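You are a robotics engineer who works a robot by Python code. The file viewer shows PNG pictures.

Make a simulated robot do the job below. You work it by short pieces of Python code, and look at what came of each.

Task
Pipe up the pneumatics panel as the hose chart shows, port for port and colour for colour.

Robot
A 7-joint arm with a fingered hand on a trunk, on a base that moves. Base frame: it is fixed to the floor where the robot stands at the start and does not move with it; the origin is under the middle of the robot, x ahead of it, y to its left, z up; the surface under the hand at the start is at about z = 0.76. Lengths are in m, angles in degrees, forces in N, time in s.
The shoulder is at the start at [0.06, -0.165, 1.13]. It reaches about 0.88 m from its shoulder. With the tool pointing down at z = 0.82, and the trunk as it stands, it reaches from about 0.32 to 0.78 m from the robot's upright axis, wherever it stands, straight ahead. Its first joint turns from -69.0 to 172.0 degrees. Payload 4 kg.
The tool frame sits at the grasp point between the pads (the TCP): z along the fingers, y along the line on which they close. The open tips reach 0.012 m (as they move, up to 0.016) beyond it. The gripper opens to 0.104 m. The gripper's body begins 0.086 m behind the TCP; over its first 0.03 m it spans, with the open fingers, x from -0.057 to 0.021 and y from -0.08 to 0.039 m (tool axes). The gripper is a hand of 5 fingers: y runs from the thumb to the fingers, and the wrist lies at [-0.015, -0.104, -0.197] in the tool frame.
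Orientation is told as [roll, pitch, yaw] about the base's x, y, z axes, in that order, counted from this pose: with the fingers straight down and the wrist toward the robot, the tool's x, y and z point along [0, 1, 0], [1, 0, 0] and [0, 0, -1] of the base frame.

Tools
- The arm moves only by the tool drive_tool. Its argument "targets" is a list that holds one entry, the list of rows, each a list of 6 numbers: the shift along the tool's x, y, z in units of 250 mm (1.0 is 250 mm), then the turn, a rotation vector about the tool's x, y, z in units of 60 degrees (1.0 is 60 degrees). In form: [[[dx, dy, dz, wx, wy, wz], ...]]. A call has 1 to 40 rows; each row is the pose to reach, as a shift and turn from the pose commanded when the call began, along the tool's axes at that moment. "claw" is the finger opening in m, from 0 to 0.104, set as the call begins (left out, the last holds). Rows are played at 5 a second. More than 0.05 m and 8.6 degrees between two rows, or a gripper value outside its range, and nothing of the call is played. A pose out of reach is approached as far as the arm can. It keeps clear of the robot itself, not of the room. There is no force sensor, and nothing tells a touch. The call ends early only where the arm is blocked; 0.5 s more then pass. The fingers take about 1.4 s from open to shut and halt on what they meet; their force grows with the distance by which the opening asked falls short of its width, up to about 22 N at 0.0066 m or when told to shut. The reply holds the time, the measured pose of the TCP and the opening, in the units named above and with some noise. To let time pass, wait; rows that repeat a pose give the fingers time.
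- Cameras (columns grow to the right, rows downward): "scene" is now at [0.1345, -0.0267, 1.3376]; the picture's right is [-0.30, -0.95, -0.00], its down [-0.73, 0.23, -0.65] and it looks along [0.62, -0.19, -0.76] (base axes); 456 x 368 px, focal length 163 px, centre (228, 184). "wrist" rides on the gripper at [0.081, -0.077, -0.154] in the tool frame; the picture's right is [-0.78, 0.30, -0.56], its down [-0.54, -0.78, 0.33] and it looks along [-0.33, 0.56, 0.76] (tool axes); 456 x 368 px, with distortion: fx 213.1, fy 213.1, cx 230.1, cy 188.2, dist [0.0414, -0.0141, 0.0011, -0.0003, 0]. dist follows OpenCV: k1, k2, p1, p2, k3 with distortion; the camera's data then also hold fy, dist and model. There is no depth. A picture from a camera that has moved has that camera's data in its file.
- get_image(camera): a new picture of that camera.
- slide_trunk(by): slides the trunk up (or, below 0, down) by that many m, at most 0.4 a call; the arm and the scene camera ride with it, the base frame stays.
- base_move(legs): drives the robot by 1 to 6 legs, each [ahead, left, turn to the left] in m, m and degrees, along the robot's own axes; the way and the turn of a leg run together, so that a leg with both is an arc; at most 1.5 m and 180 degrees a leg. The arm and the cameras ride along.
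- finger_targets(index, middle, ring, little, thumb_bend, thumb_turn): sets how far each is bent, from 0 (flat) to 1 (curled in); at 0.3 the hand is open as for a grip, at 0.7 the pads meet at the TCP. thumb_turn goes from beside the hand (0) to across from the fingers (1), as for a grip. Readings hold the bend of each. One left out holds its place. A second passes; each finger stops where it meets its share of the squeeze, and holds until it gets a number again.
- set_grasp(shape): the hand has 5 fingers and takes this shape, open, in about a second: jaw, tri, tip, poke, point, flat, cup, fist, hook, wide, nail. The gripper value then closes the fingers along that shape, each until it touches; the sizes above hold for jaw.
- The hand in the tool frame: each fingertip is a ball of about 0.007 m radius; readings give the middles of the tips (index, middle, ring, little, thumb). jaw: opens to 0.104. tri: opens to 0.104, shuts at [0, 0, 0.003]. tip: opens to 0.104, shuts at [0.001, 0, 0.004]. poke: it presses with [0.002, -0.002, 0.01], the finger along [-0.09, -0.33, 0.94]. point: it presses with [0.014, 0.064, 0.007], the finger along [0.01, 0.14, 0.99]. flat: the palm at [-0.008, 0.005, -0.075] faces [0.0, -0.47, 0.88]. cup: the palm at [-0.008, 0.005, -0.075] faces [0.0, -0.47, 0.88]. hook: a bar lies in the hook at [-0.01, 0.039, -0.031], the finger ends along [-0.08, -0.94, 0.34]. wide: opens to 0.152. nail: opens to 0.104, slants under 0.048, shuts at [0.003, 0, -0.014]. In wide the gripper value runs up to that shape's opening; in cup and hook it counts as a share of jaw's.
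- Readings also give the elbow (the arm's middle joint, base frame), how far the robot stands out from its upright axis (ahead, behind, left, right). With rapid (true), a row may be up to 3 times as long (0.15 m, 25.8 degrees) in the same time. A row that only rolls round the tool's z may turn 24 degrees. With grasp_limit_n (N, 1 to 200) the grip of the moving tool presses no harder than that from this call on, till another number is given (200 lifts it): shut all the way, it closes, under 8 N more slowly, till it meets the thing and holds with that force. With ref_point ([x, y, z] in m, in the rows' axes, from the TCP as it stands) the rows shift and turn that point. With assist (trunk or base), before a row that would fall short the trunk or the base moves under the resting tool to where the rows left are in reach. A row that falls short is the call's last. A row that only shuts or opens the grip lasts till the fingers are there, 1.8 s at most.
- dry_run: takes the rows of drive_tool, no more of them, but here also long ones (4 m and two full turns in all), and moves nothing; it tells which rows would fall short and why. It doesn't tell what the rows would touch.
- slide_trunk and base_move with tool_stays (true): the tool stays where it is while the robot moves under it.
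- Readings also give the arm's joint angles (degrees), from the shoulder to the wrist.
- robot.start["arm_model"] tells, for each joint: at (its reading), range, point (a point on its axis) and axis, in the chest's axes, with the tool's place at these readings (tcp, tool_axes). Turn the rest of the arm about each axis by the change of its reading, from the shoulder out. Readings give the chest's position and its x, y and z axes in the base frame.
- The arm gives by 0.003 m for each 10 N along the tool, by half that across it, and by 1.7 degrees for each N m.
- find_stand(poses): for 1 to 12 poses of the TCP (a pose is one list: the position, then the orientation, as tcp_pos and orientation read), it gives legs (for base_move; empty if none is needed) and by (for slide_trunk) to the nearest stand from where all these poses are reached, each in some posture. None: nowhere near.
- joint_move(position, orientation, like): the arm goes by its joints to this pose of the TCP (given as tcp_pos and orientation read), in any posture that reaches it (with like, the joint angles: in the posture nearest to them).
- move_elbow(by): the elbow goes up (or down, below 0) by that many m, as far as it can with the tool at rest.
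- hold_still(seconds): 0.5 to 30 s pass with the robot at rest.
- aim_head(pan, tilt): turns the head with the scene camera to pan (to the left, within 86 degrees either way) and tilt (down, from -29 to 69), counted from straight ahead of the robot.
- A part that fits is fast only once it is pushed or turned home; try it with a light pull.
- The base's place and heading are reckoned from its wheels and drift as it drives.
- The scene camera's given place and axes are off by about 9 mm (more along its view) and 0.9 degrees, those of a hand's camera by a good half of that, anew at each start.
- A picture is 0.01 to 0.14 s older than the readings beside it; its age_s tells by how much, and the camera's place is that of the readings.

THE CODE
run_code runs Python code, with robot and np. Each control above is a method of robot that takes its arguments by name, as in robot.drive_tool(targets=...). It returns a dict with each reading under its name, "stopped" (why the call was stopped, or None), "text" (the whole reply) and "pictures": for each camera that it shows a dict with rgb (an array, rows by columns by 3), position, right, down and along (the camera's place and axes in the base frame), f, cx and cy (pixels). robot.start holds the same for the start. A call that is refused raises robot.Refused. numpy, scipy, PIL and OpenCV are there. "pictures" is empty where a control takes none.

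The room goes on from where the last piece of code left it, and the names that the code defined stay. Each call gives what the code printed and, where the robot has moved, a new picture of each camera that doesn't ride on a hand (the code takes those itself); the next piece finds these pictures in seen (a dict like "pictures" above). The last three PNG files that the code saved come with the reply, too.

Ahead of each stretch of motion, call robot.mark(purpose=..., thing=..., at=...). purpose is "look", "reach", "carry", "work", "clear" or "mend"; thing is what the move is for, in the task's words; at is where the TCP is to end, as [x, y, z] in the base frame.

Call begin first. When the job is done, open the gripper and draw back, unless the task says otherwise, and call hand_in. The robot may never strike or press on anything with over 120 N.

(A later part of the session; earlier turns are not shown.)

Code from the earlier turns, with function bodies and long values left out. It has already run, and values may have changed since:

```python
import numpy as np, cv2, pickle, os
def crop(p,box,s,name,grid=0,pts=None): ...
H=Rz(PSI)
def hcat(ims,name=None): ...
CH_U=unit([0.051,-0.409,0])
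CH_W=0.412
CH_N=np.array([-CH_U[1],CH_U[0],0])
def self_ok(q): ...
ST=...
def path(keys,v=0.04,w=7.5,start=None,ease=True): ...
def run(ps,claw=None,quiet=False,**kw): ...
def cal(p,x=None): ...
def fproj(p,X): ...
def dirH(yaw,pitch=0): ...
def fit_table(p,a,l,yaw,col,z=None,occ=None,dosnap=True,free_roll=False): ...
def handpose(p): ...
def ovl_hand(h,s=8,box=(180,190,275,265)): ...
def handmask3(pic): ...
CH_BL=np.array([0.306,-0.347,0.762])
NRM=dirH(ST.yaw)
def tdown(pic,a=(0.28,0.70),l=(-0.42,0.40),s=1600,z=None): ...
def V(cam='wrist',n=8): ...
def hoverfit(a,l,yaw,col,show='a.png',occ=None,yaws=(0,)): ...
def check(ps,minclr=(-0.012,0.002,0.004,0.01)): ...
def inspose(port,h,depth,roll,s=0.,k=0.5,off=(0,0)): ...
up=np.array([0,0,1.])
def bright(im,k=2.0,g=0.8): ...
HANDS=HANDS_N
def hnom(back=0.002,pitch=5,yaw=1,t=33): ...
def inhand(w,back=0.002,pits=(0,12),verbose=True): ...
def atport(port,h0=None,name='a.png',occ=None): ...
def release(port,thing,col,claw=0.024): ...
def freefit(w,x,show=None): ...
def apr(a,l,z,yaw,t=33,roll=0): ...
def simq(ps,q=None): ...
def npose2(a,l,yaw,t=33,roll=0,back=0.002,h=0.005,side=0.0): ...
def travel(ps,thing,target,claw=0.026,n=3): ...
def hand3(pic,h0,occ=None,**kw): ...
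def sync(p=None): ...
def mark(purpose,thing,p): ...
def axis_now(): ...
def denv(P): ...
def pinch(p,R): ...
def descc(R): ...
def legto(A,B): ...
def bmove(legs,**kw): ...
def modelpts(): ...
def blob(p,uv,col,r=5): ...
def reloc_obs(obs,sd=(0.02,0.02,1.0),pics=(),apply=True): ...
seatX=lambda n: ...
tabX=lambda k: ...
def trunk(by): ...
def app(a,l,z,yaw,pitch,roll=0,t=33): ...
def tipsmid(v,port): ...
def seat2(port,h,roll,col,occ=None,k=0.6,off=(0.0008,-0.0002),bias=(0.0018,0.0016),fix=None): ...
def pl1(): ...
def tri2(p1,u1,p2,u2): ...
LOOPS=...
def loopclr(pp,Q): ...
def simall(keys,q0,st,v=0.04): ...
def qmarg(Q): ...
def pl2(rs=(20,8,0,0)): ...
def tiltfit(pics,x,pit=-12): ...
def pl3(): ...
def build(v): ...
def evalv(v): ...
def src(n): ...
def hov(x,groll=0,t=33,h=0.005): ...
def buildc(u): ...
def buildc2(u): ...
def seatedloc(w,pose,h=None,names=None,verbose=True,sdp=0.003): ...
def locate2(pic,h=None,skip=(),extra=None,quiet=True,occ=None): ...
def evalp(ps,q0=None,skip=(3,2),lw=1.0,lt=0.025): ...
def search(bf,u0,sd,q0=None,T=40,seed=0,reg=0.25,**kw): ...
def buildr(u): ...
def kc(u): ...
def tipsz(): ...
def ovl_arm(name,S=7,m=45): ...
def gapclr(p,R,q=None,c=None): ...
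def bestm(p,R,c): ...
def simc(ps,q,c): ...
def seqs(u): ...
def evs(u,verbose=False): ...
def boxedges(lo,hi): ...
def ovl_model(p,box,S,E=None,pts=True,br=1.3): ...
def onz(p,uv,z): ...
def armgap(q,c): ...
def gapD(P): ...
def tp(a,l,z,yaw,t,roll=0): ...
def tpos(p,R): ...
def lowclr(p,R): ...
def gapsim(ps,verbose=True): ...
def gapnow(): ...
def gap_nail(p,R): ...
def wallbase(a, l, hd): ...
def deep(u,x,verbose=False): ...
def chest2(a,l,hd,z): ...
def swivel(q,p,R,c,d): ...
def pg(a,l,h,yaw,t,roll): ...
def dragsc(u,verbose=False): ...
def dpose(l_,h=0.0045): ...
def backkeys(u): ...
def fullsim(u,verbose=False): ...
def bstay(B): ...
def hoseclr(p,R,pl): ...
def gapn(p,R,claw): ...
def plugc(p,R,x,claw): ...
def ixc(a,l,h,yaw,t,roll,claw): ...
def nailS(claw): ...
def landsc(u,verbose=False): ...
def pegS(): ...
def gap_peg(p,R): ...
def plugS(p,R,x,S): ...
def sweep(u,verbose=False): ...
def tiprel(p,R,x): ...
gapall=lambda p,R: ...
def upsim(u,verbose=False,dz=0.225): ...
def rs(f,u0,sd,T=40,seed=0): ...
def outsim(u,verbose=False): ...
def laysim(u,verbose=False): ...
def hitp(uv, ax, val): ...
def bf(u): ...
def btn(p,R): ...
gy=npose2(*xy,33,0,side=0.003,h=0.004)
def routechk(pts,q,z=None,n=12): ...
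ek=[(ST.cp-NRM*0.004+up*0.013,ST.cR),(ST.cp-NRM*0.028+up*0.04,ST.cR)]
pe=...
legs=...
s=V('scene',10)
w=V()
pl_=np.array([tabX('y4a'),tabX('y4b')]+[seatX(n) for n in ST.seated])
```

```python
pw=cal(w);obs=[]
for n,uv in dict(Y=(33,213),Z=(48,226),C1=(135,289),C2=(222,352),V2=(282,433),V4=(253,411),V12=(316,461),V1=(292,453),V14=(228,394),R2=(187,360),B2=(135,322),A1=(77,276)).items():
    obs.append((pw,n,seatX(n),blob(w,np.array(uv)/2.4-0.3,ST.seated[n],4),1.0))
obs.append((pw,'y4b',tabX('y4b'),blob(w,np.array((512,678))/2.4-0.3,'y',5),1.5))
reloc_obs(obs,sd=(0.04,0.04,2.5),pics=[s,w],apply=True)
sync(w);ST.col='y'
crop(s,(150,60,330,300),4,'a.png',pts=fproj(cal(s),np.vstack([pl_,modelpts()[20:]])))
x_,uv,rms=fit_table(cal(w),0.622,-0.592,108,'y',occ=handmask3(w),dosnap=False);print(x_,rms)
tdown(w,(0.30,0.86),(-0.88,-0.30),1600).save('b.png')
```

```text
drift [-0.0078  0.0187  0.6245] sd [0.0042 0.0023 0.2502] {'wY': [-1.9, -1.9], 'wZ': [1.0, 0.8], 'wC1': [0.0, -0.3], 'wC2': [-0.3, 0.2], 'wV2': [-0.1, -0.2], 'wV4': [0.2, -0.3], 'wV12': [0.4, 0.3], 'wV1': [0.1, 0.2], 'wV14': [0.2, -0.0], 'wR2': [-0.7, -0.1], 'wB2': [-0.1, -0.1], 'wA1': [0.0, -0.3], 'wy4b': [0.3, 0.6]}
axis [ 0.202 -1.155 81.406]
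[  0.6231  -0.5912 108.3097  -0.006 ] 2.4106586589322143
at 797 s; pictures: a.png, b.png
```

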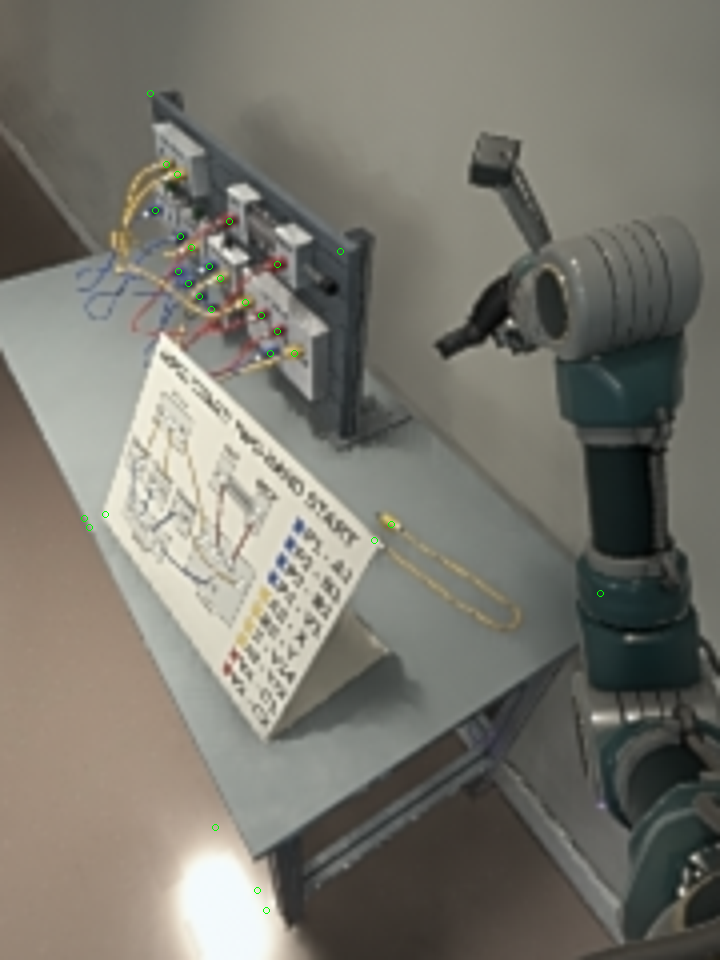

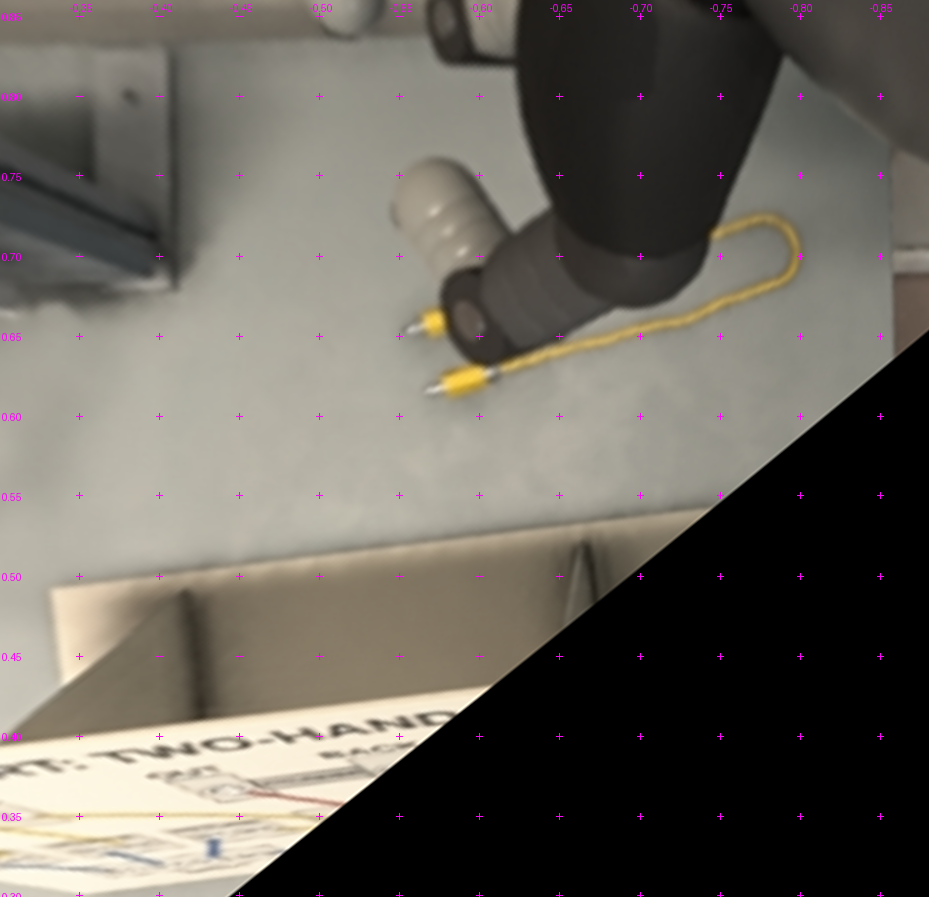

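```python
xy=x_[:3].copy();xo=np.array([0.660,-0.580,108.])
print(pinch(ST.cp,ST.cR),descc(ST.cR),CH_BL,CH_W,CH_U,CH_N)
for yw in (108,111,114):
    g=npose2(xy[0],xy[1],yw,33,0,side=0.003,h=0.004);D=denv((HANDS[:,:3]@g[1].T+g[0])@H)-HANDS[:,3]
    print(yw,D[2].min().round(3),D[2].argmin(),plugc(*g,xo,0.026),plugc(*g,xy,0.026))
g=npose2(xy[0],xy[1],111,33,0,side=0.003,h=0.004)
HV=(g[0]+[0,0,0.024]+dirH(111+90)*0.002-dirH(111)*0.001,g[1])
pd=path([apr(0.64,-0.625,0.97,113,35,1),HV],v=0.04,w=8,ease=2)
check(pd);Q,mg,dq=simq(pd);print(Q[::2].round(),qmarg(Q))
```

```text
[ 0.6301 -0.6745  1.1759] [112.   5.  -0.] [ 0.306 -0.347  0.762] 0.412 [ 0.1237 -0.9923  0.    ] [0.9923 0.1237 0.    ]
108 0.026 17 (6, np.float64(-5.1)) (2, np.float64(-4.7))
111 0.03 18 (6, np.float64(-5.3)) (2, np.float64(-5.4))
114 0.032 18 (6, np.float64(-5.5)) (2, np.float64(-5.3))
rows 14 hand [0.022 0.168 0.018 0.151] [13 13  8  5] arm [0.112 0.26  0.015 0.203] [12  9  8  4] margin 17.0 q [ 13.  12.   7.  71.  -7. -39.  70.] elbow [ 0.46 -1.04  0.98]
[[ 23.  29.  15. 120.  17. -98.  65.]
 [ 17.  26.  14. 114.  14. -87.  64.]
 [ 13.  23.  12. 107.  11. -75.  64.]
 [ 11.  20.  10.  97.   7. -64.  64.]
 [ 11.  17.   8.  86.   2. -52.  65.]
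 [ 12.  13.   7.  74.  -5. -42.  68.]
 [ 13.  12.   7.  71.  -7. -39.  70.]] 16.9075012498744
at 797 s; pictures: scene
```

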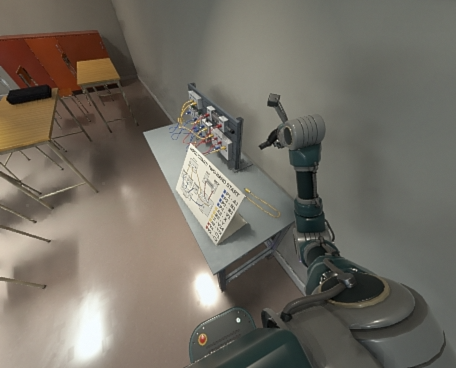

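```python
pd=path([apr(0.675,-0.63,0.98,116,35,4),apr(0.66,-0.60,0.86,115,34,3),HV],v=0.04,w=8,ease=2)
check(pd,minclr=(-0.012,0.01,0.025,0.05))
if ST.ok:
    mark('reach','last yellow hose, plug for A2',g[0])
    run(pd)
    x=hoverfit(*xy,'y',show='a.png');w=ST.views['W%d'%ST.n]
    x2,dz=freefit(w,x)
    xo_,uv,rms=fit_table(cal(w),*xo,'y',occ=handmask3(w),dosnap=False);print(xo_,rms)
```

```text
rows 14 hand [0.022 0.166 0.029 0.112] [13  9 13  5] arm [0.112 0.248 0.03  0.154] [13  8 13  5] margin 17.0 q [ 14.   9.  12.  71.  -7. -39.  64.] elbow [ 0.44 -1.03  0.98]
t 800.5 tcpH [ 0.6174 -0.5906  0.7759] err mm [-0.2 -0.6  0.8] deg [ 0.    0.   -0.19] open 0.0258 q [ 13.  13.   5.  71.  -7. -40.  72.] elbowH [ 0.474 -1.06   0.981] chest [-0.1261, -1.1774, 1.3] stopped None
   tips [0.0034, 0.0193, -0.0142] [0.0021, -0.0205, -0.0153] arm clr [0.114 0.266 0.029 0.234]
hover fit [  0.6213  -0.5924 107.3366  -4.2593] rms 2.5
free [ 0.6216 -0.5921  0.7654] dz -0.5 yaw 108.4 pitch 1.7 roll 54 rms 2.7
[  0.6599  -0.5803 107.0665  -0.002 ] 1.8715652530793696
at 800 s; pictures: scene, a.png
```

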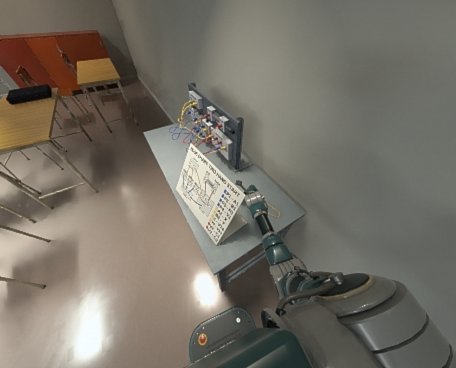

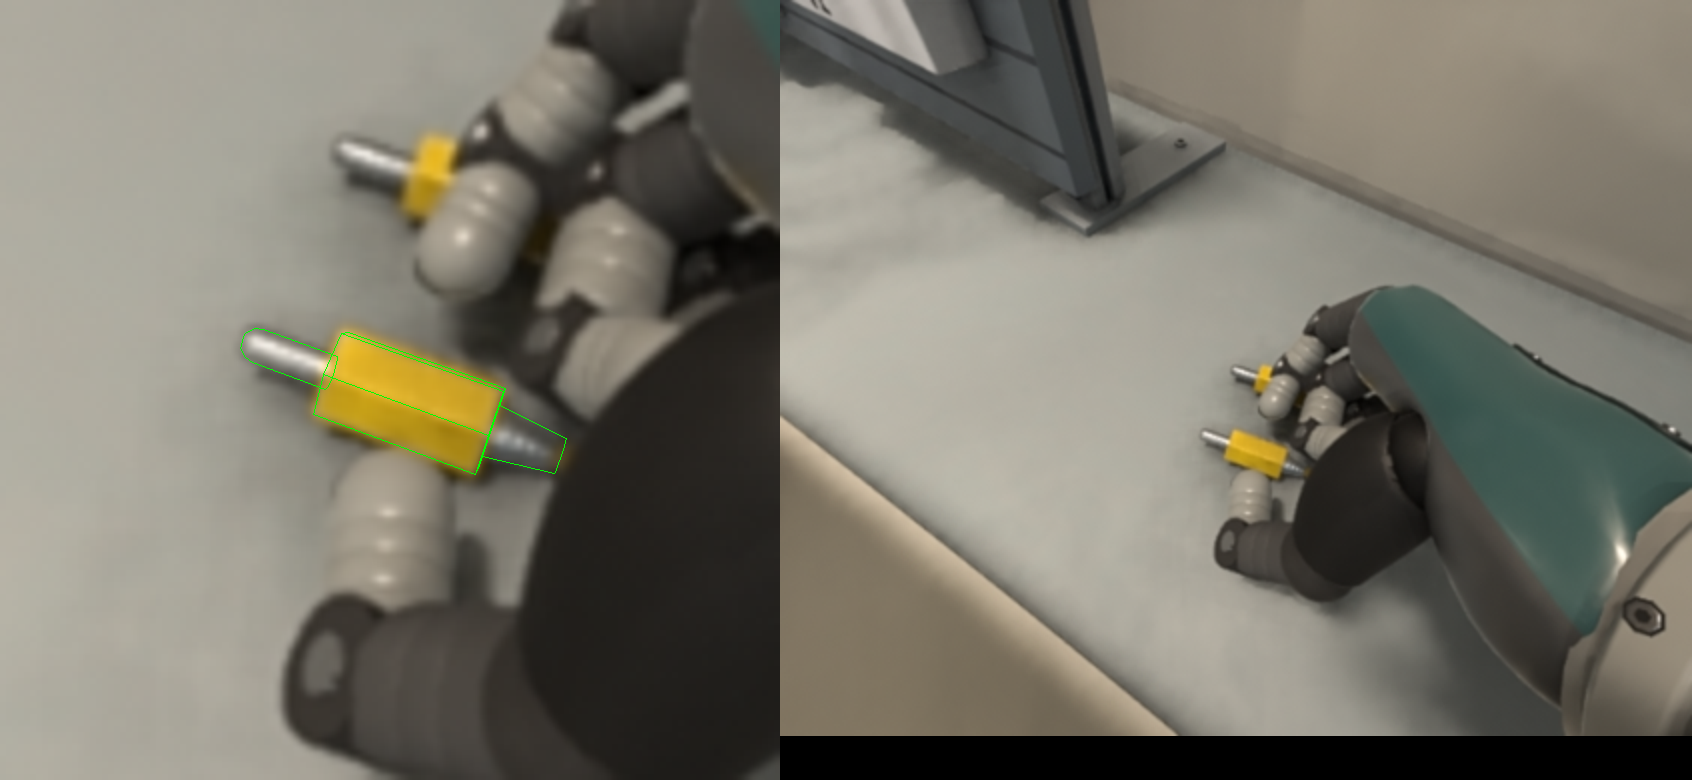

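```python
x=(x+x2)/2;print(x)
G=lambda side,h:npose2(x[0],x[1],110,33,0,side=side,h=h)
g=G(0.0003,0.0035)
down=[G(0.0047,0.022),G(0.0045,0.015),G(0.0035,0.0095),G(0.001,0.0062),G(0.0003,0.0042),g]
print([(plugc(*p_,xo_,0.026),plugc(*p_,x,0.026)) for p_ in down])
upp=[(g[0]+[0,0,z],g[1]) for z in (0.006,0.014)]
keysL=[app(0.645,-0.60,0.86,114,5,2),app(0.668,-0.625,0.98,116,18,3),app(0.668,-0.635,1.12,116,36,1),app(0.655,-0.635,1.27,114,55),app(0.63,-0.635,1.43,112,72),app(0.585,-0.65,1.555,110,82),app(0.495,-0.68,1.58,110,85)]
pL=path(keysL,v=0.04,w=7.9,ease=2,start=upp[-1])
check(down+upp+pL,minclr=(-0.012,0.01,0.022,0.05));Q,mg,dq=simq(down+upp+pL);print(Q[::3].round(),qmarg(Q),dq,all(self_ok(q) for q in Q))
A0=np.array(axis_now());z0=ST.ch[0][2]
legs,X,P=routechk([A0,(-0.115,-0.82,21.),(-0.04,0.36,17.)],Q[-1]);print(P[::2].round(2).tolist())
```

```text
[  0.6214  -0.5923 107.8608]
[((6, np.float64(10.9)), (20, np.float64(7.8))), ((6, np.float64(4.8)), (20, np.float64(3.7))), ((6, np.float64(-0.1)), (2, np.float64(0.1))), ((6, np.float64(-4.2)), (2, np.float64(-3.3))), ((6, np.float64(-6.0)), (2, np.float64(-5.1))), ((6, np.float64(-6.4)), (2, np.float64(-5.8)))]
rows 35 hand [-0.003  0.166  0.026  0.117] [ 5  4  0 14] arm [0.088 0.258 0.028 0.142] [ 5  9  0 16] margin 16.0 q [ 62.  10.   2. 128.  -3. -79. 110.] elbow [ 0.48 -0.83  1.16]
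[[ 13.  12.   6.  69.  -9. -38.  73.]
 [ 14.  12.   6.  65.  -9. -35.  73.]
 [ 14.  12.   6.  66.  -9. -36.  73.]
 [ 12.  18.   5.  77.   5. -43.  67.]
 [  7.  27.  11.  92.  25. -49.  64.]
 [  5.  30.  19. 103.  36. -50.  66.]
 [  9.  29.  24. 111.  40. -51.  72.]
 [ 18.  26.  26. 116.  36. -54.  82.]
 [ 33.  24.  23. 119.  29. -59.  91.]
 [ 49.  21.  17. 118.  19. -65. 100.]
 [ 61.  14.   8. 123.   4. -74. 108.]
 [ 62.  10.   2. 128.  -2. -79. 110.]] 31.759329613633327 8.562149006948843 True
legs [[0.0705, 0.4754, -60.21], [0.4552, 1.0915, -4.0]] base [0.09, 0.09, 0.09, 0.09, 0.1, 0.1, 0.11, 0.12, 0.12, 0.13, 0.14, 0.15, 0.15, 0.12, 0.13, 0.19, 0.29, 0.38, 0.3, 0.24, 0.19, 0.15, 0.11, 0.07] min a -0.12 
 hand [0.661 0.419 0.415 0.296] arm [0.339 0.201 0.102 0.319] end [0.52  0.298 1.58 ] [46. 85. -0.]
[[0.5, -0.68, 1.58], [0.5, -0.71, 1.58], [0.5, -0.74, 1.58], [0.49, -0.78, 1.58], [0.48, -0.8, 1.58], [0.46, -0.83, 1.58], [0.45, -0.84, 1.58], [0.46, -0.63, 1.58], [0.46, -0.43, 1.58], [0.48, -0.22, 1.58], [0.49, -0.01, 1.58], [0.51, 0.19, 1.58]]
at 800 s; pictures: scene
```

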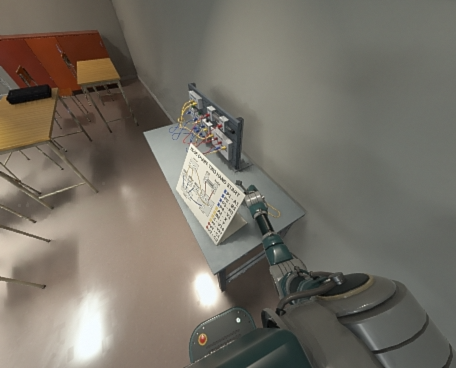

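```python
run(down);print(tipsz())
w=V();print('cam pose err',(H.T@(handpose(w)[0]-g[0])*1000).round(1))
x_,uv,rms=fit_table(cal(w),*x,'y',occ=handmask3(w),dosnap=False);print(x_,rms);print(tiprel(*handpose(w),x_))
crop(w,(170,150,310,290),6,'a.png')
```

```text
t 801.9 tcpH [ 0.6222 -0.5864  0.755 ] err mm [2.2 2.  4.4] deg [0.   0.   0.41] open 0.0268 q [ 14.  12.   6.  65.  -8. -35.  73.] elbowH [ 0.477 -1.049  0.985] chest [-0.1279, -1.1799, 1.2993] stopped None
   tips [0.0018, 0.0211, -0.0135] [0.0021, -0.0205, -0.0153] arm clr [0.092 0.271 0.032 0.231]
[0.0071 0.0088]
cam pose err [0.9 1.9 3.7]
[  0.622   -0.5907 107.3161  -0.873 ] 6.526507798267909
[[-0.0005 -0.0216  0.0007]
 [-0.0034  0.0199  0.0024]]
at 802 s; pictures: scene, a.png
```

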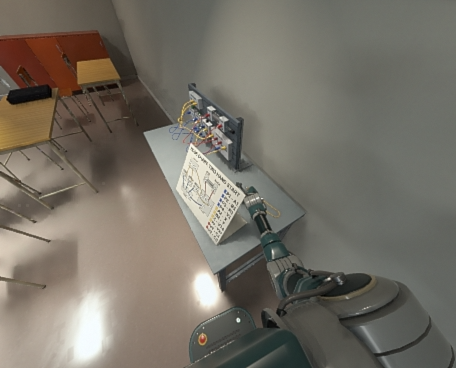

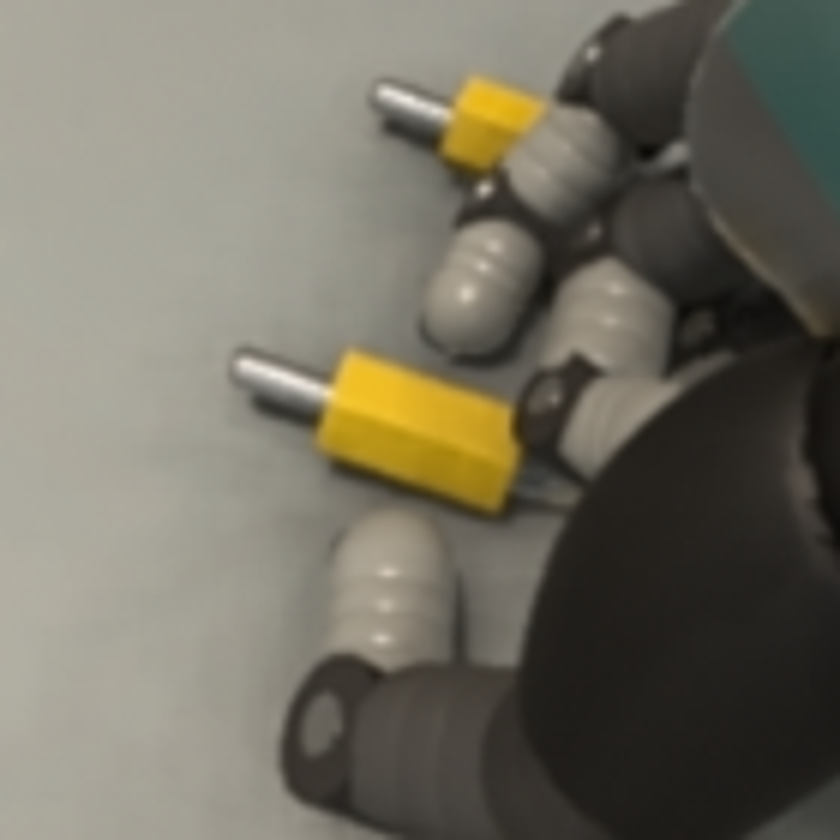

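```python
tgt=inspose('A2',hnom(0.003,8,0),-0.008,24,0,0.6)[0]
r=run([g]*4,claw=0.0,grasp_limit_n=5,quiet=True);print('closed to',r['opening'])
if 0.007<r['opening']<0.0205:
    mark('carry','yellow hose to A2',tgt)
    r=run(upp,quiet=True);print('lifted',r['opening'])
w=V();hb=inhand(w)
crop(w,(170,150,310,290),6,'a.png')
```

```text
closed to 0.011
lifted 0.0109
in hand: c mm [ 1.2 -0.2 -1. ] yaw,pitch,roll [-1.   3.4 -8.7] ray shift 0.0 rms 2.2 tip [30.6  0.7  1.4] px [207.  210.5]
at 805 s; pictures: scene, a.png
```

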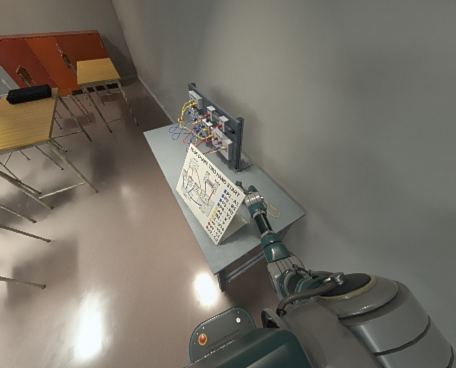

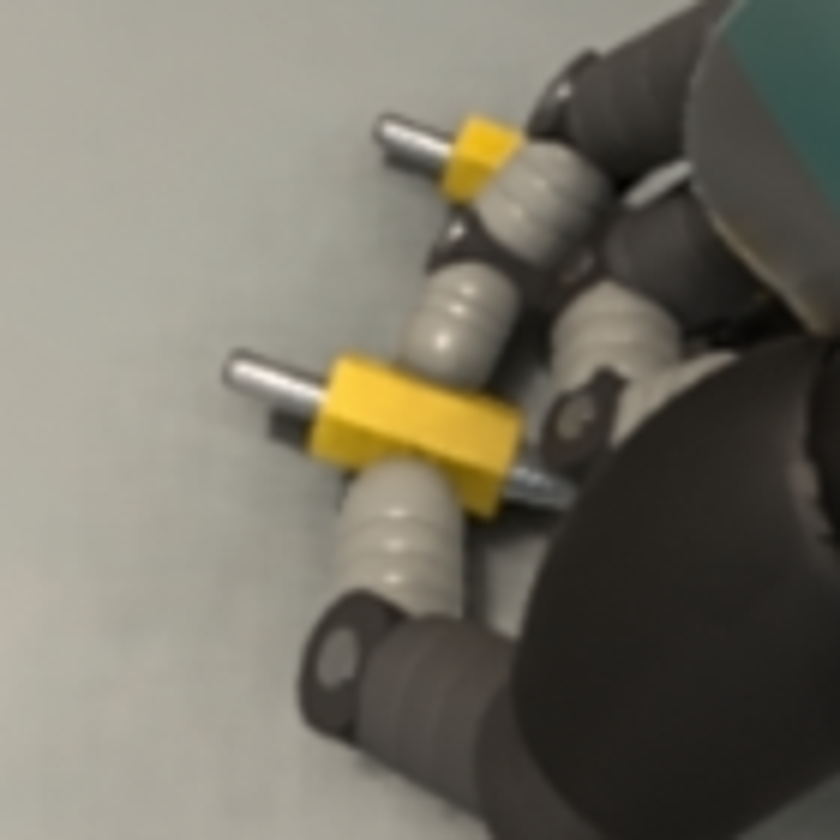

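```python
sync(w)
keysL=[app(0.645,-0.605,0.86,114,9,2),app(0.668,-0.63,0.98,116,26,3),app(0.668,-0.64,1.12,116,45,1),app(0.655,-0.635,1.27,114,63),app(0.63,-0.63,1.43,112,77),app(0.585,-0.64,1.555,110,83),app(0.495,-0.675,1.58,110,85)]
pL=path(keysL,v=0.037,w=7.5,ease=2)
check(pL,minclr=(-0.012,0.01,0.022,0.05))
if ST.ok:
    run(pL,claw=0.0,grasp_limit_n=18)
    w=V();h=hand3(w,hb,upsd=0.001,up0=0.0005);s=V('scene')
    hcat([ovl_hand(h,6,(160,170,280,275)),crop(s,(130,20,330,270),2.52,None)],'a.png')
```

```text
rows 29 hand [0.026 0.165 0.039 0.117] [0 0 0 6] arm [0.115 0.264 0.038 0.139] [0 0 0 8] margin 17.0 q [ 62.   8.   3. 127.  -3. -77. 108.] elbow [ 0.47 -0.83  1.16]
t 811.5 tcpH [ 0.4886 -0.6629  1.5852] err mm [-2.  -0.7  0.3] deg [-0.03 -0.22  0.01] open 0.0081 q [ 62.  12.   0. 128.  -3. -79. 113.] elbowH [ 0.508 -0.849  1.165] chest [-0.1272, -1.1787, 1.3002] stopped None
   tips [0.0045, 0.0096, -0.014] [0.0031, -0.0145, -0.0148] arm clr [0.342 0.37  0.106 0.308]
in hand: c mm [1.5 0.  0. ] yaw,pitch,roll [  4.7  12.3 -17.2] ray shift 0.5 rms 2.8 tip [30.4  4.4  7.1] px [205.2 211. ]
at 814 s; pictures: scene, a.png
```

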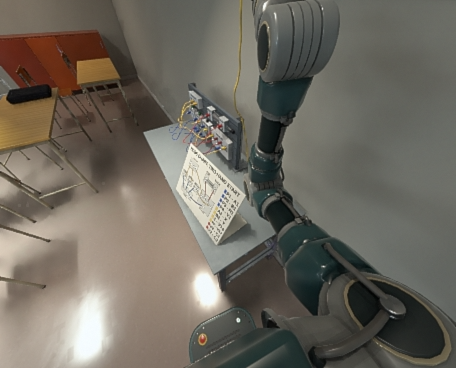

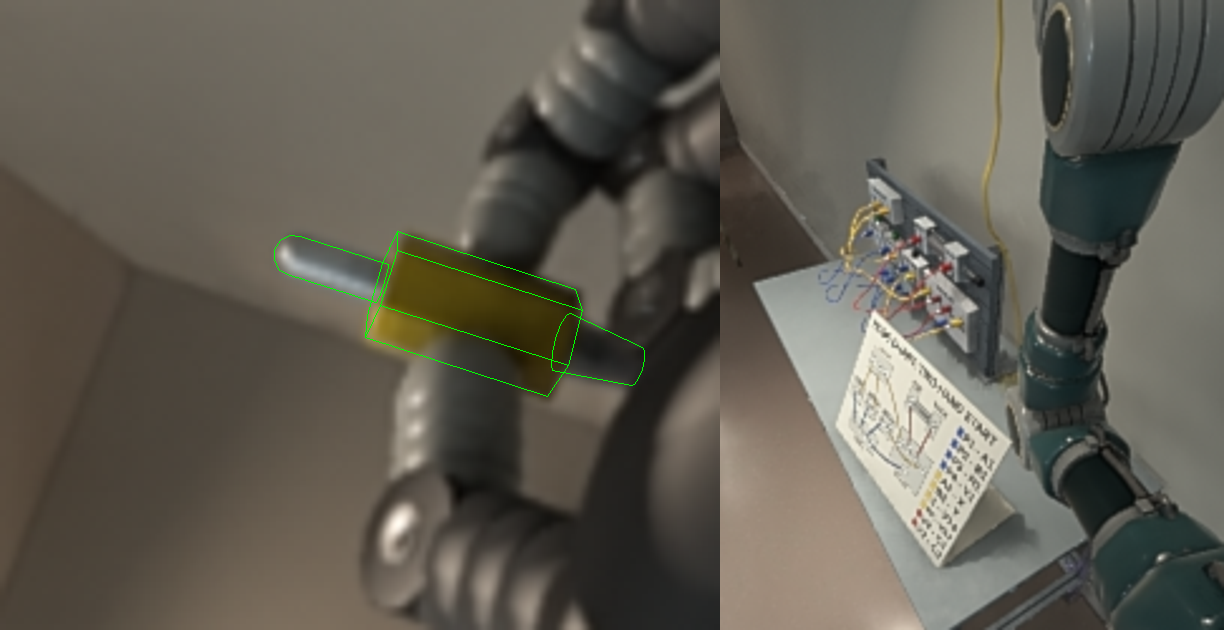

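```python
s=V('scene',3);p=cal(s);P=pinch(ST.p,ST.R);zs=np.array([1.3,1.2,1.15,1.1,1.05,1.0]);uv=fproj(p,np.array([H@[P[0],P[1],z] for z in zs]));print(P,uv.round())
bright(crop(s,(190,60,290,210),7,None,pts=uv),1.5).save('a.png')
A0=np.array(axis_now());z0=ST.ch[0][2]
for MID in ((-0.115,-0.82,21.),(-0.115,-0.78,24.)):
    legs,X,P_=routechk([A0,MID,(-0.045,0.36,17.)],ST.q);print(P_[::2].round(2).tolist())
```

```text
[ 0.493  -0.6757  1.5803] [[236. 117.]
 [235. 147.]
 [234. 159.]
 [234. 170.]
 [233. 179.]
 [233. 187.]]
legs [[0.0705, 0.4754, -60.21], [0.4504, 1.0931, -4.0]] base [0.09, 0.09, 0.09, 0.09, 0.1, 0.1, 0.11, 0.12, 0.12, 0.13, 0.14, 0.15, 0.15, 0.12, 0.13, 0.2, 0.29, 0.38, 0.3, 0.24, 0.2, 0.16, 0.12, 0.07] min a -0.12 
 hand [0.663 0.424 0.417 0.302] arm [0.342 0.203 0.106 0.308] end [0.514 0.302 1.582] [49. 85. -0.]
[[0.49, -0.68, 1.58], [0.5, -0.71, 1.58], [0.49, -0.74, 1.58], [0.49, -0.77, 1.58], [0.48, -0.8, 1.58], [0.46, -0.83, 1.58], [0.45, -0.84, 1.58], [0.45, -0.63, 1.58], [0.46, -0.42, 1.58], [0.47, -0.22, 1.58], [0.49, -0.01, 1.58], [0.5, 0.2, 1.58]]
legs [[0.1157, 0.4966, -57.21], [0.4651, 1.0439, -7.0]] base [0.09, 0.08, 0.08, 0.08, 0.08, 0.08, 0.09, 0.09, 0.1, 0.11, 0.12, 0.13, 0.13, 0.12, 0.15, 0.23, 0.32, 0.38, 0.3, 0.25, 0.2, 0.16, 0.12, 0.07] min a -0.12 
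 hand [0.663 0.424 0.417 0.302] arm [0.342 0.206 0.106 0.308] end [0.514 0.302 1.582] [49. 85. -0.]
[[0.49, -0.68, 1.58], [0.49, -0.7, 1.58], [0.49, -0.72, 1.58], [0.48, -0.73, 1.58], [0.47, -0.75, 1.58], [0.45, -0.76, 1.58], [0.45, -0.77, 1.58], [0.45, -0.57, 1.58], [0.46, -0.38, 1.58], [0.47, -0.18, 1.58], [0.48, 0.01, 1.58], [0.5, 0.21, 1.58]]
at 816 s; pictures: a.png
```

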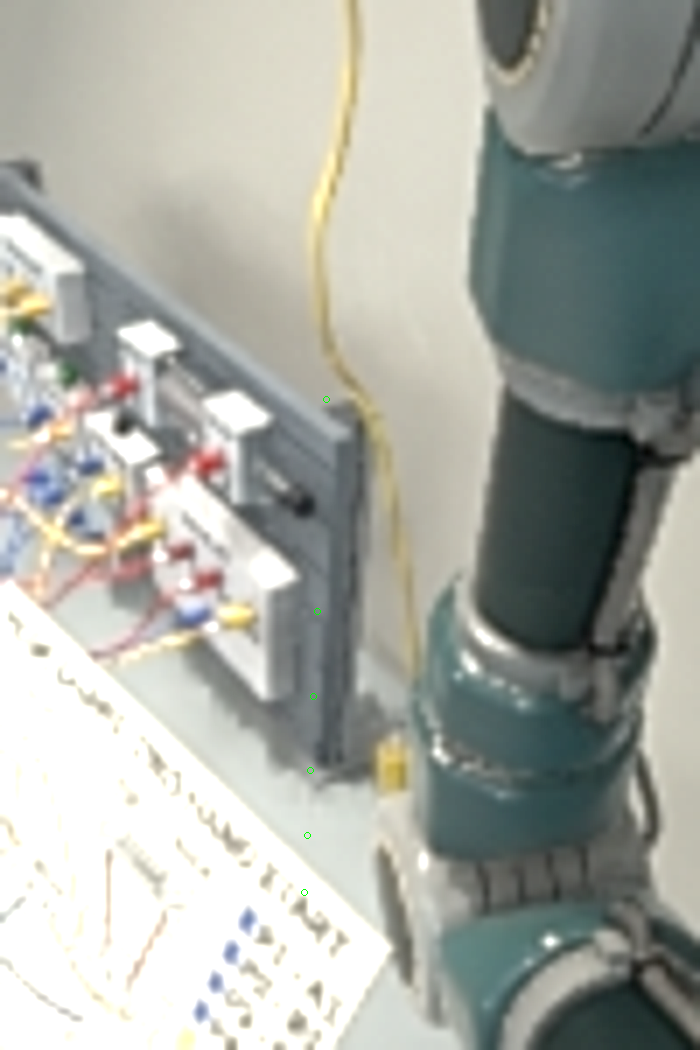

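```python
MID=(-0.115,-0.80,21.)
r=bmove([legto(axis_now(),MID)])
s=V('scene',6)
crop(s,(0,60,330,300),3.3,'a.png',pts=fproj(cal(s),np.vstack([[seatX(n) for n in ST.seated],modelpts()[20:]])))
```

```text
axis [-0.12  -0.785 21.006] stopped None
t 822.4 tcpH [ 0.4491 -0.7972  1.5866] err mm [-4.4  0.5  1.9] deg [-0.2   0.06 -0.17] open 0.0081 q [ 62.  12.   0. 128.  -3. -79. 113.] elbowH [ 0.323 -0.892  1.163] chest [-0.3163, -0.734, 1.2999] stopped None
   tips [0.0045, 0.0096, -0.014] [0.0031, -0.0145, -0.0148] arm clr [0.344 0.499 0.216 0.491]
at 823 s; pictures: scene, a.png
```

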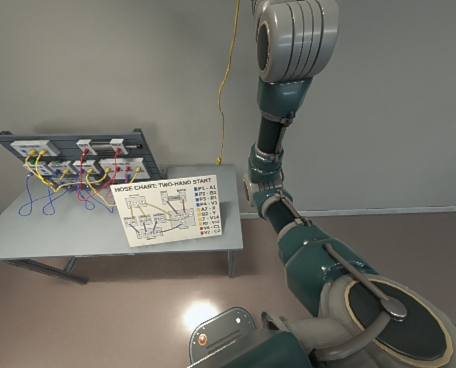

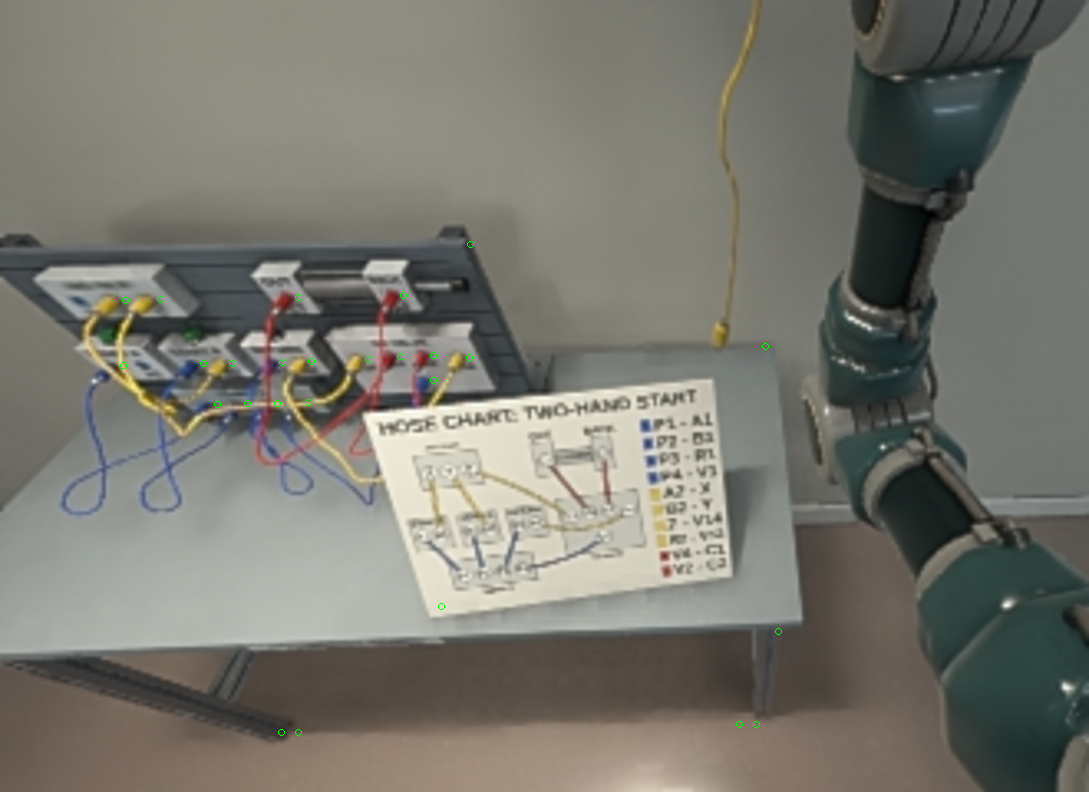

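```python
ps_=cal(s);obs=[]
for n,uv in dict(Y=(106,306),Z=(142,303),C1=(284,300),C2=(391,298),V12=(456,360),V2=(420,360),V4=(386,361),V14=(354,364),R2=(296,366),B2=(216,368),B1=(187,369),V1=(423,383)).items():
    obs.append((ps_,n,seatX(n),blob(s,np.array(uv)/3.3+[-0.35,59.65],ST.seated[n],2.5),0.5))
reloc_obs(obs,sd=(0.03,0.03,2),pics=[s],apply=True)
A0=np.array(axis_now());z0=ST.ch[0][2]
legs,X,P_=routechk([A0,(-0.05,0.36,17.)],ST.q);print(P_[::2].round(2).tolist())
```

```text
drift [ 0.005  -0.0076 -0.4712] sd [0.0041 0.0044 0.3292] {'sY': [-0.2, -0.2], 'sZ': [-0.0, -0.1], 'sC1': [-0.1, 0.2], 'sC2': [-0.1, 0.2], 'sV12': [0.3, -0.3], 'sV2': [0.0, 0.1], 'sV4': [0.5, -0.1], 'sV14': [0.1, -0.0], 'sR2': [-0.2, -0.1], 'sB2': [-0.0, 0.0], 'sB1': [0.1, -0.1], 'sV1': [-0.1, 0.2]}
axis [-0.115 -0.792 20.535]
legs [[0.4322, 1.0702, -3.54]] base [0.15, 0.12, 0.14, 0.21, 0.3, 0.38, 0.3, 0.24, 0.2, 0.16, 0.12, 0.08] min a -0.11 
 hand [0.662 0.426 0.427 0.311] arm [0.342 0.209 0.126 0.413] end [0.505 0.3   1.581] [49. 85. -0.]
[[0.44, -0.82, 1.58], [0.45, -0.61, 1.58], [0.46, -0.41, 1.58], [0.47, -0.21, 1.58], [0.48, -0.0, 1.58], [0.5, 0.2, 1.58]]
at 823 s; pictures: none, as the robot has not moved
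```

```python
r=bmove(legs)
s=V('scene',10);w=V();h=hand3(w,h,upsd=0.001,up0=0.0005)
crop(s,(150,40,400,290),4,'a.png',pts=fproj(cal(s),np.vstack([[seatX(n) for n in ST.seated],modelpts()[20:]])))
```

```text
axis [-0.054  0.383 16.435] stopped None
t 831.0 tcpH [0.5169 0.322  1.5853] err mm [-1.9  1.   0.1] deg [-0.31  0.   -0.32] open 0.0081 q [ 62.  12.   0. 128.  -3. -79. 113.] elbowH [0.395 0.249 1.165] chest [0.0907, 0.3653, 1.3004] stopped None
   tips [0.0045, 0.0096, -0.014] [0.0031, -0.0145, -0.0148] arm clr [0.342 0.239 0.542 0.416]
in hand: c mm [ 1.4 -0.2 -0.5] yaw,pitch,roll [  2.5  10.1 -16.9] ray shift -0.8 rms 2.4 tip [30.4  3.2  5.5] px [205.9 210.6]
at 832 s; pictures: scene, a.png
```

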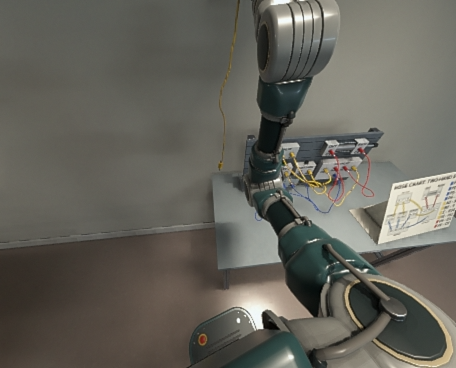

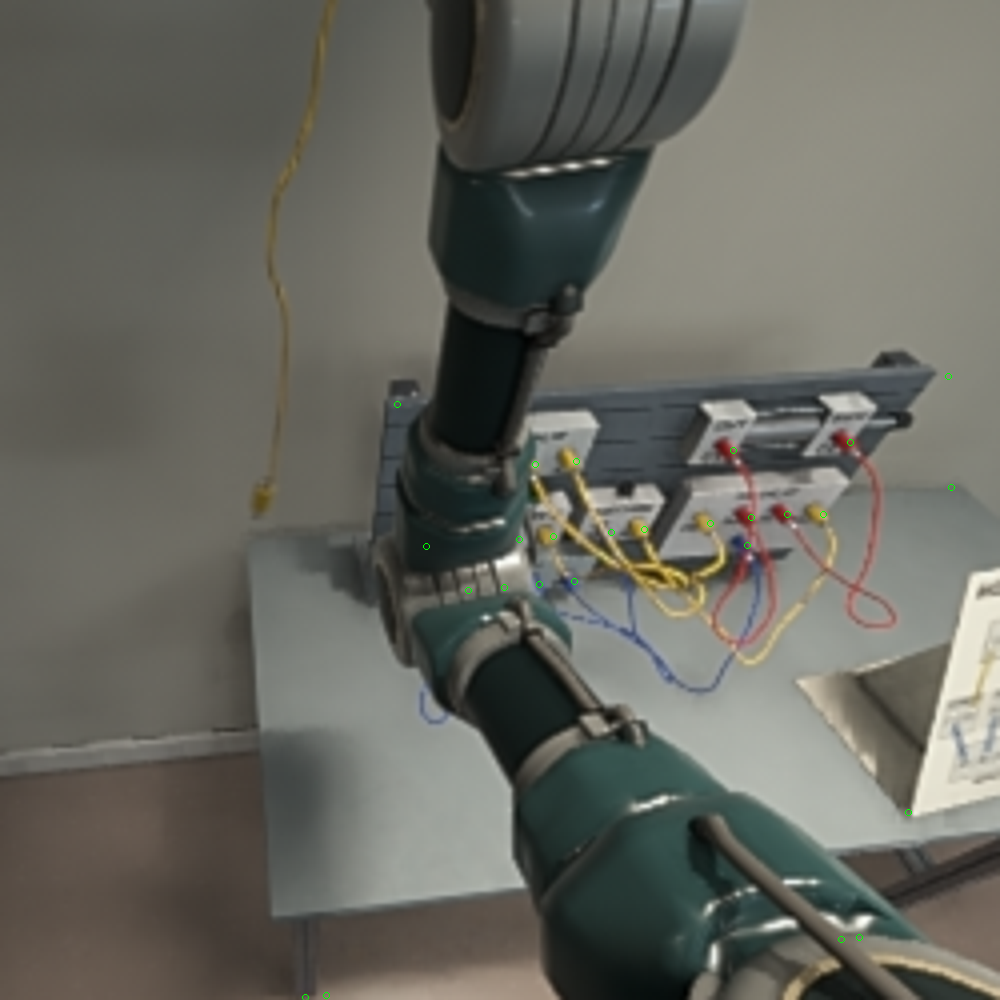

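```python
ps_=cal(s);obs=[]
for n,uv in dict(Z=(567,458),C1=(723,446),C2=(841,437),V12=(816,512),V2=(779,512),V4=(744,515),V14=(704,521),R2=(639,526),B2=(546,534),V1=(738,542)).items():
    obs.append((ps_,n,seatX(n),blob(s,np.array(uv)/4+[149.6,39.6],ST.seated[n],2.5),0.5))
reloc_obs(obs,sd=(0.025,0.025,1.5),pics=[s,w],apply=True);sync(w)
v=blob(s,(215.4,163.8),'y',3);print(v,pinch(ST.cp,ST.cR),descc(ST.cR))
for z in (1.10,1.12,1.14):print(onz(s,v,z).round(3))
# second view of the hanging plug from the stand before
```

```text
drift [-0.0026 -0.0105  0.1199] sd [0.0043 0.0052 0.4268] {'sZ': [0.2, 0.1], 'sC1': [-0.0, 0.1], 'sC2': [-0.1, 0.0], 'sV12': [0.0, -0.1], 'sV2': [-0.1, 0.0], 'sV4': [-0.4, -0.2], 'sV14': [0.0, 0.0], 'sR2': [-0.2, -0.3], 'sB2': [0.2, -0.1], 'sV1': [0.5, 0.6]}
axis [-0.057  0.373 16.555]
[215.1058 164.3331] [0.5029 0.3065 1.5781] [48. 85. -0.]
[0.538 0.371 1.1  ]
[0.516 0.37  1.12 ]
[0.494 0.37  1.14 ]
at 832 s; pictures: none, as the robot has not moved
```

```python
LOOPS['A1']=[(0.6,0.182,0.928),(0.55,0.182,0.915),(0.50,0.175,0.87),(0.46,0.165,0.81),(0.43,0.18,0.77)]
LOOPS['P1']=[(0.6,0.111,0.833),(0.54,0.125,0.82),(0.49,0.17,0.81),(0.45,0.21,0.78)]
k1=[app(0.50,0.29,1.42,55,79),app(0.49,0.27,1.275,60,68)]
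end=inspose('A2',h,-0.009,24,0,0.6)
k2=[app(0.487,0.22,1.15,50,45,3),app(0.505,0.162,1.04,30,21,11),app(0.555,0.143,0.962,10,3,20),end]
p1=path(k1,v=0.035,w=7.5,ease=2);p2=path(k2,v=0.03,w=7.5,ease=2,start=p1[-1])
check(p1+p2);Q,mg,dq=simq(p1+p2);print(Q[::2].round(),qmarg(Q),dq,loopclr(p1+p2,Q),all(self_ok(q) for q in Q))
if ST.ok:
    run(p1);s=V('scene',4)
    crop(s,(170,90,330,270),5,'a.png')
```

```text
rows 31 hand [0.149 0.009 0.411 0.227] [30 30 23 30] arm [0.19  0.084 0.445 0.286] [ 6 30 22 30] margin 5.0 q [ 17.  21.  10.  91.  -0. -91. 109.] elbow [0.19 0.14 1.  ]
[[ 59.  13.   1. 129.  -1. -77. 113.]
 [ 46.  14.   7. 135.   7. -71. 112.]
 [ 33.  16.  12. 138.  16. -64. 109.]
 [ 20.  18.  16. 139.  23. -55. 105.]
 [  7.  21.  19. 138.  31. -46. 100.]
 [ -0.  23.  21. 137.  35. -41.  97.]
 [ -1.  23.  21. 137.  35. -41.  97.]
 [ -6.  24.  22. 137.  34. -42.  95.]
 [-13.  25.  24. 137.  32. -44.  92.]
 [-16.  26.  25. 135.  28. -48.  90.]
 [-15.  26.  24. 133.  20. -59.  92.]
 [-10.  25.  20. 127.  12. -71.  96.]
 [ -1.  24.  15. 118.   6. -83. 101.]
 [ 10.  22.  11. 103.   1. -90. 106.]
 [ 17.  21.  10.  92.  -0. -91. 108.]
 [ 17.  21.  10.  91.  -0. -91. 109.]] 10.399772296303809 8.187685109075304 {'Y': (0.034, 25), 'B1': (0.016, 28), 'A1': (0.015, 29)} True
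t 837.2 tcpH [0.5003 0.2813 1.2786] err mm [ 2.8 -1.   2.8] deg [ 0.14  0.04 -0.24] open 0.008 q [  1.  22.  21. 137.  35. -43.  96.] elbowH [0.14  0.112 0.985] chest [0.0898, 0.3656, 1.3003] stopped None
   tips [0.0045, 0.0096, -0.014] [0.0026, -0.0129, -0.015] arm clr [0.214 0.289 0.461 0.472]
at 837 s; pictures: scene, a.png
```

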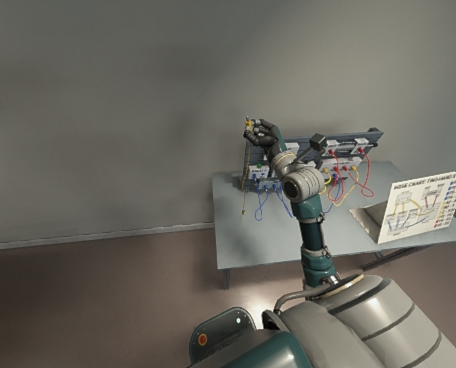

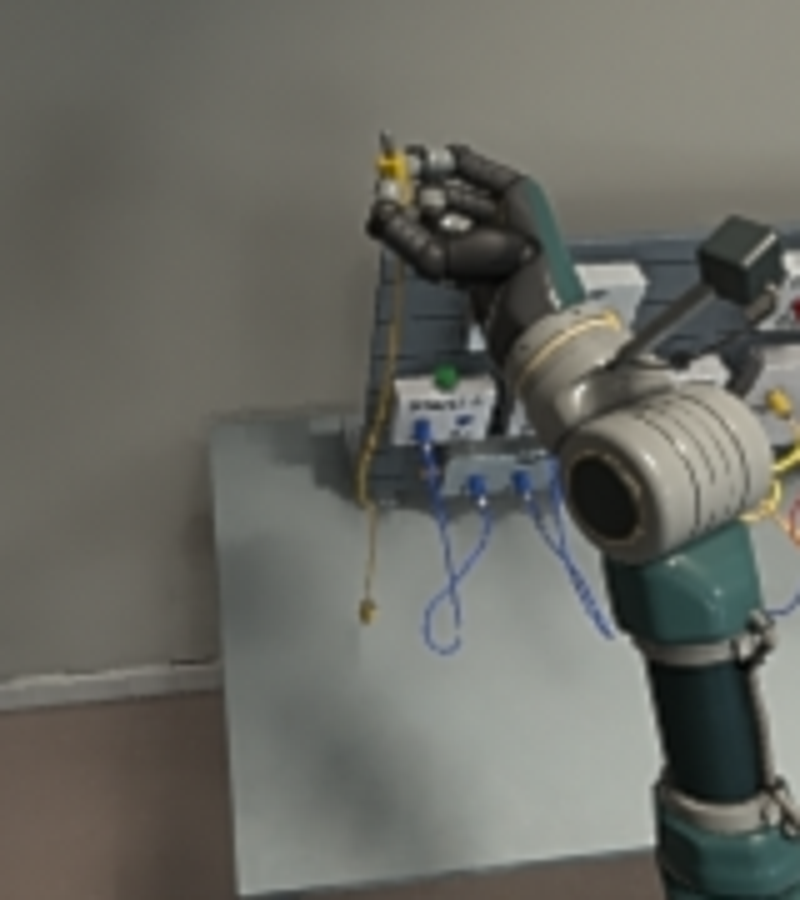

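```python
s=V('scene',6);v=blob(s,(243.3,211.8),'y',3);print(v)
for z in (0.80,0.82,0.84):print('twin',onz(s,v,z).round(3))
for uv in ((258.5,220.5),(255,217),(260.7,207)):
    print([onz(s,np.array(uv),z).round(3).tolist() for z in (0.765,0.80,0.84)])
```

```text
[242.9758 212.0925]
twin [0.5   0.248 0.8  ]
twin [0.489 0.251 0.82 ]
twin [0.477 0.254 0.84 ]
[[0.465, 0.17, 0.765], [0.447, 0.179, 0.8], [0.426, 0.19, 0.84]]
[[0.486, 0.184, 0.765], [0.467, 0.193, 0.8], [0.446, 0.202, 0.84]]
[[0.544, 0.141, 0.765], [0.522, 0.151, 0.8], [0.497, 0.163, 0.84]]
at 837 s; pictures: none, as the robot has not moved
```

```python
w=V();h=hand3(w,h,upsd=0.001,up0=0.0005);sync(w)
kA=app(0.503,0.333,1.258,58,66);kB=app(0.50,0.328,1.215,56,58)
end=inspose('A2',h,-0.009,24,0,0.6)
k2=[app(0.492,0.262,1.135,47,42,3),app(0.508,0.178,1.035,28,19,11),app(0.555,0.146,0.962,9,2,20),end]
pA=path([kA],v=0.012,w=4,ease=1)
p2=path([kB]+k2,v=0.028,w=7,ease=2,start=kA)
check(pA+p2);Q,mg,dq=simq(pA+p2);print(len(pA),Q[::2].round(),qmarg(Q),dq,loopclr(pA+p2,Q),all(self_ok(q) for q in Q))
if ST.ok:
    run(pA+p2);s=V('scene',6)
    hcat([tdown(s,(0.28,0.68),(0.0,0.42),1600),crop(s,(200,150,310,270),5.3,None)],'b.png')
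    h=atport('A2',h);print(tipsmid(ST.w,'A2'),ST.r['opening'])
```

```text
in hand: c mm [ 1.7 -0.1 -1.5] yaw,pitch,roll [  2.2  10.2 -18.9] ray shift -0.4 rms 2.9 tip [30.4  2.3  4.4] px [206.3 210.3]
rows 27 hand [0.15  0.009 0.415 0.227] [26 26 22 26] arm [0.187 0.084 0.447 0.286] [23 25 25 25] margin 7.0 q [ 18.  17.  13.  91.  -4. -91. 104.] elbow [0.2  0.16 1.  ]
7 [[  1.  21.  20. 137.  34. -42.  95.]
 [  3.  18.  16. 137.  28. -44.  95.]
 [  5.  14.  12. 136.  22. -45.  95.]
 [  6.  12.  10. 136.  19. -45.  94.]
 [  2.  12.   9. 136.  16. -47.  92.]
 [ -4.  14.  11. 137.  15. -50.  91.]
 [ -8.  17.  16. 137.  15. -53.  90.]
 [-10.  19.  18. 135.  14. -59.  90.]
 [ -9.  19.  19. 132.  10. -68.  91.]
 [ -5.  19.  17. 126.   5. -78.  94.]
 [  3.  19.  15. 116.   0. -87.  98.]
 [ 12.  18.  14. 102.  -3. -91. 102.]
 [ 18.  17.  13.  92.  -4. -91. 104.]
 [ 18.  17.  13.  91.  -4. -91. 104.]] 13.456558923452803 7.577297042747503 {'Y': (0.037, 23), 'B1': (0.017, 26), 'A1': (0.016, 25)} True
t 843.0 tcpH [0.6045 0.1406 0.9145] err mm [ 0.2 -1.7  1.4] deg [-0.33  0.21  0.18] open 0.0071 q [ 18.  18.  13.  92.  -4. -91. 105.] elbowH [0.227 0.165 1.   ] chest [0.0907, 0.3648, 1.2992] stopped None
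   tips [0.0034, 0.0094, -0.0131] [0.0028, -0.014, -0.0152] arm clr [0.186 0.086 0.448 0.287]
in hand: c mm [ 1.6 -0.2 -0.4] yaw,pitch,roll [  0.6   8.3 -20.2] ray shift -0.8 rms 2.8 tip [30.3  2.1  4.1] px [206.6 210.4]
loc {} camdata-loc [-0.  0. -0.]
W340 seated ['P3', 'P2', 'B1', 'B2', 'P1', 'A1'] shift [ 2.8  0.5 -0.1] rms 4.8
tip-port (in,left,up) mm [-8.  -0.3 -0.9] yaw,pitch [-1.9  3.6]
(array([-37.4,   0.6,  -2.1]), 'hand yaw,pitch,roll', array([ 0.8, -4.3, 23.6])) 0.0071
at 843 s; pictures: scene, b.png, a.png
```

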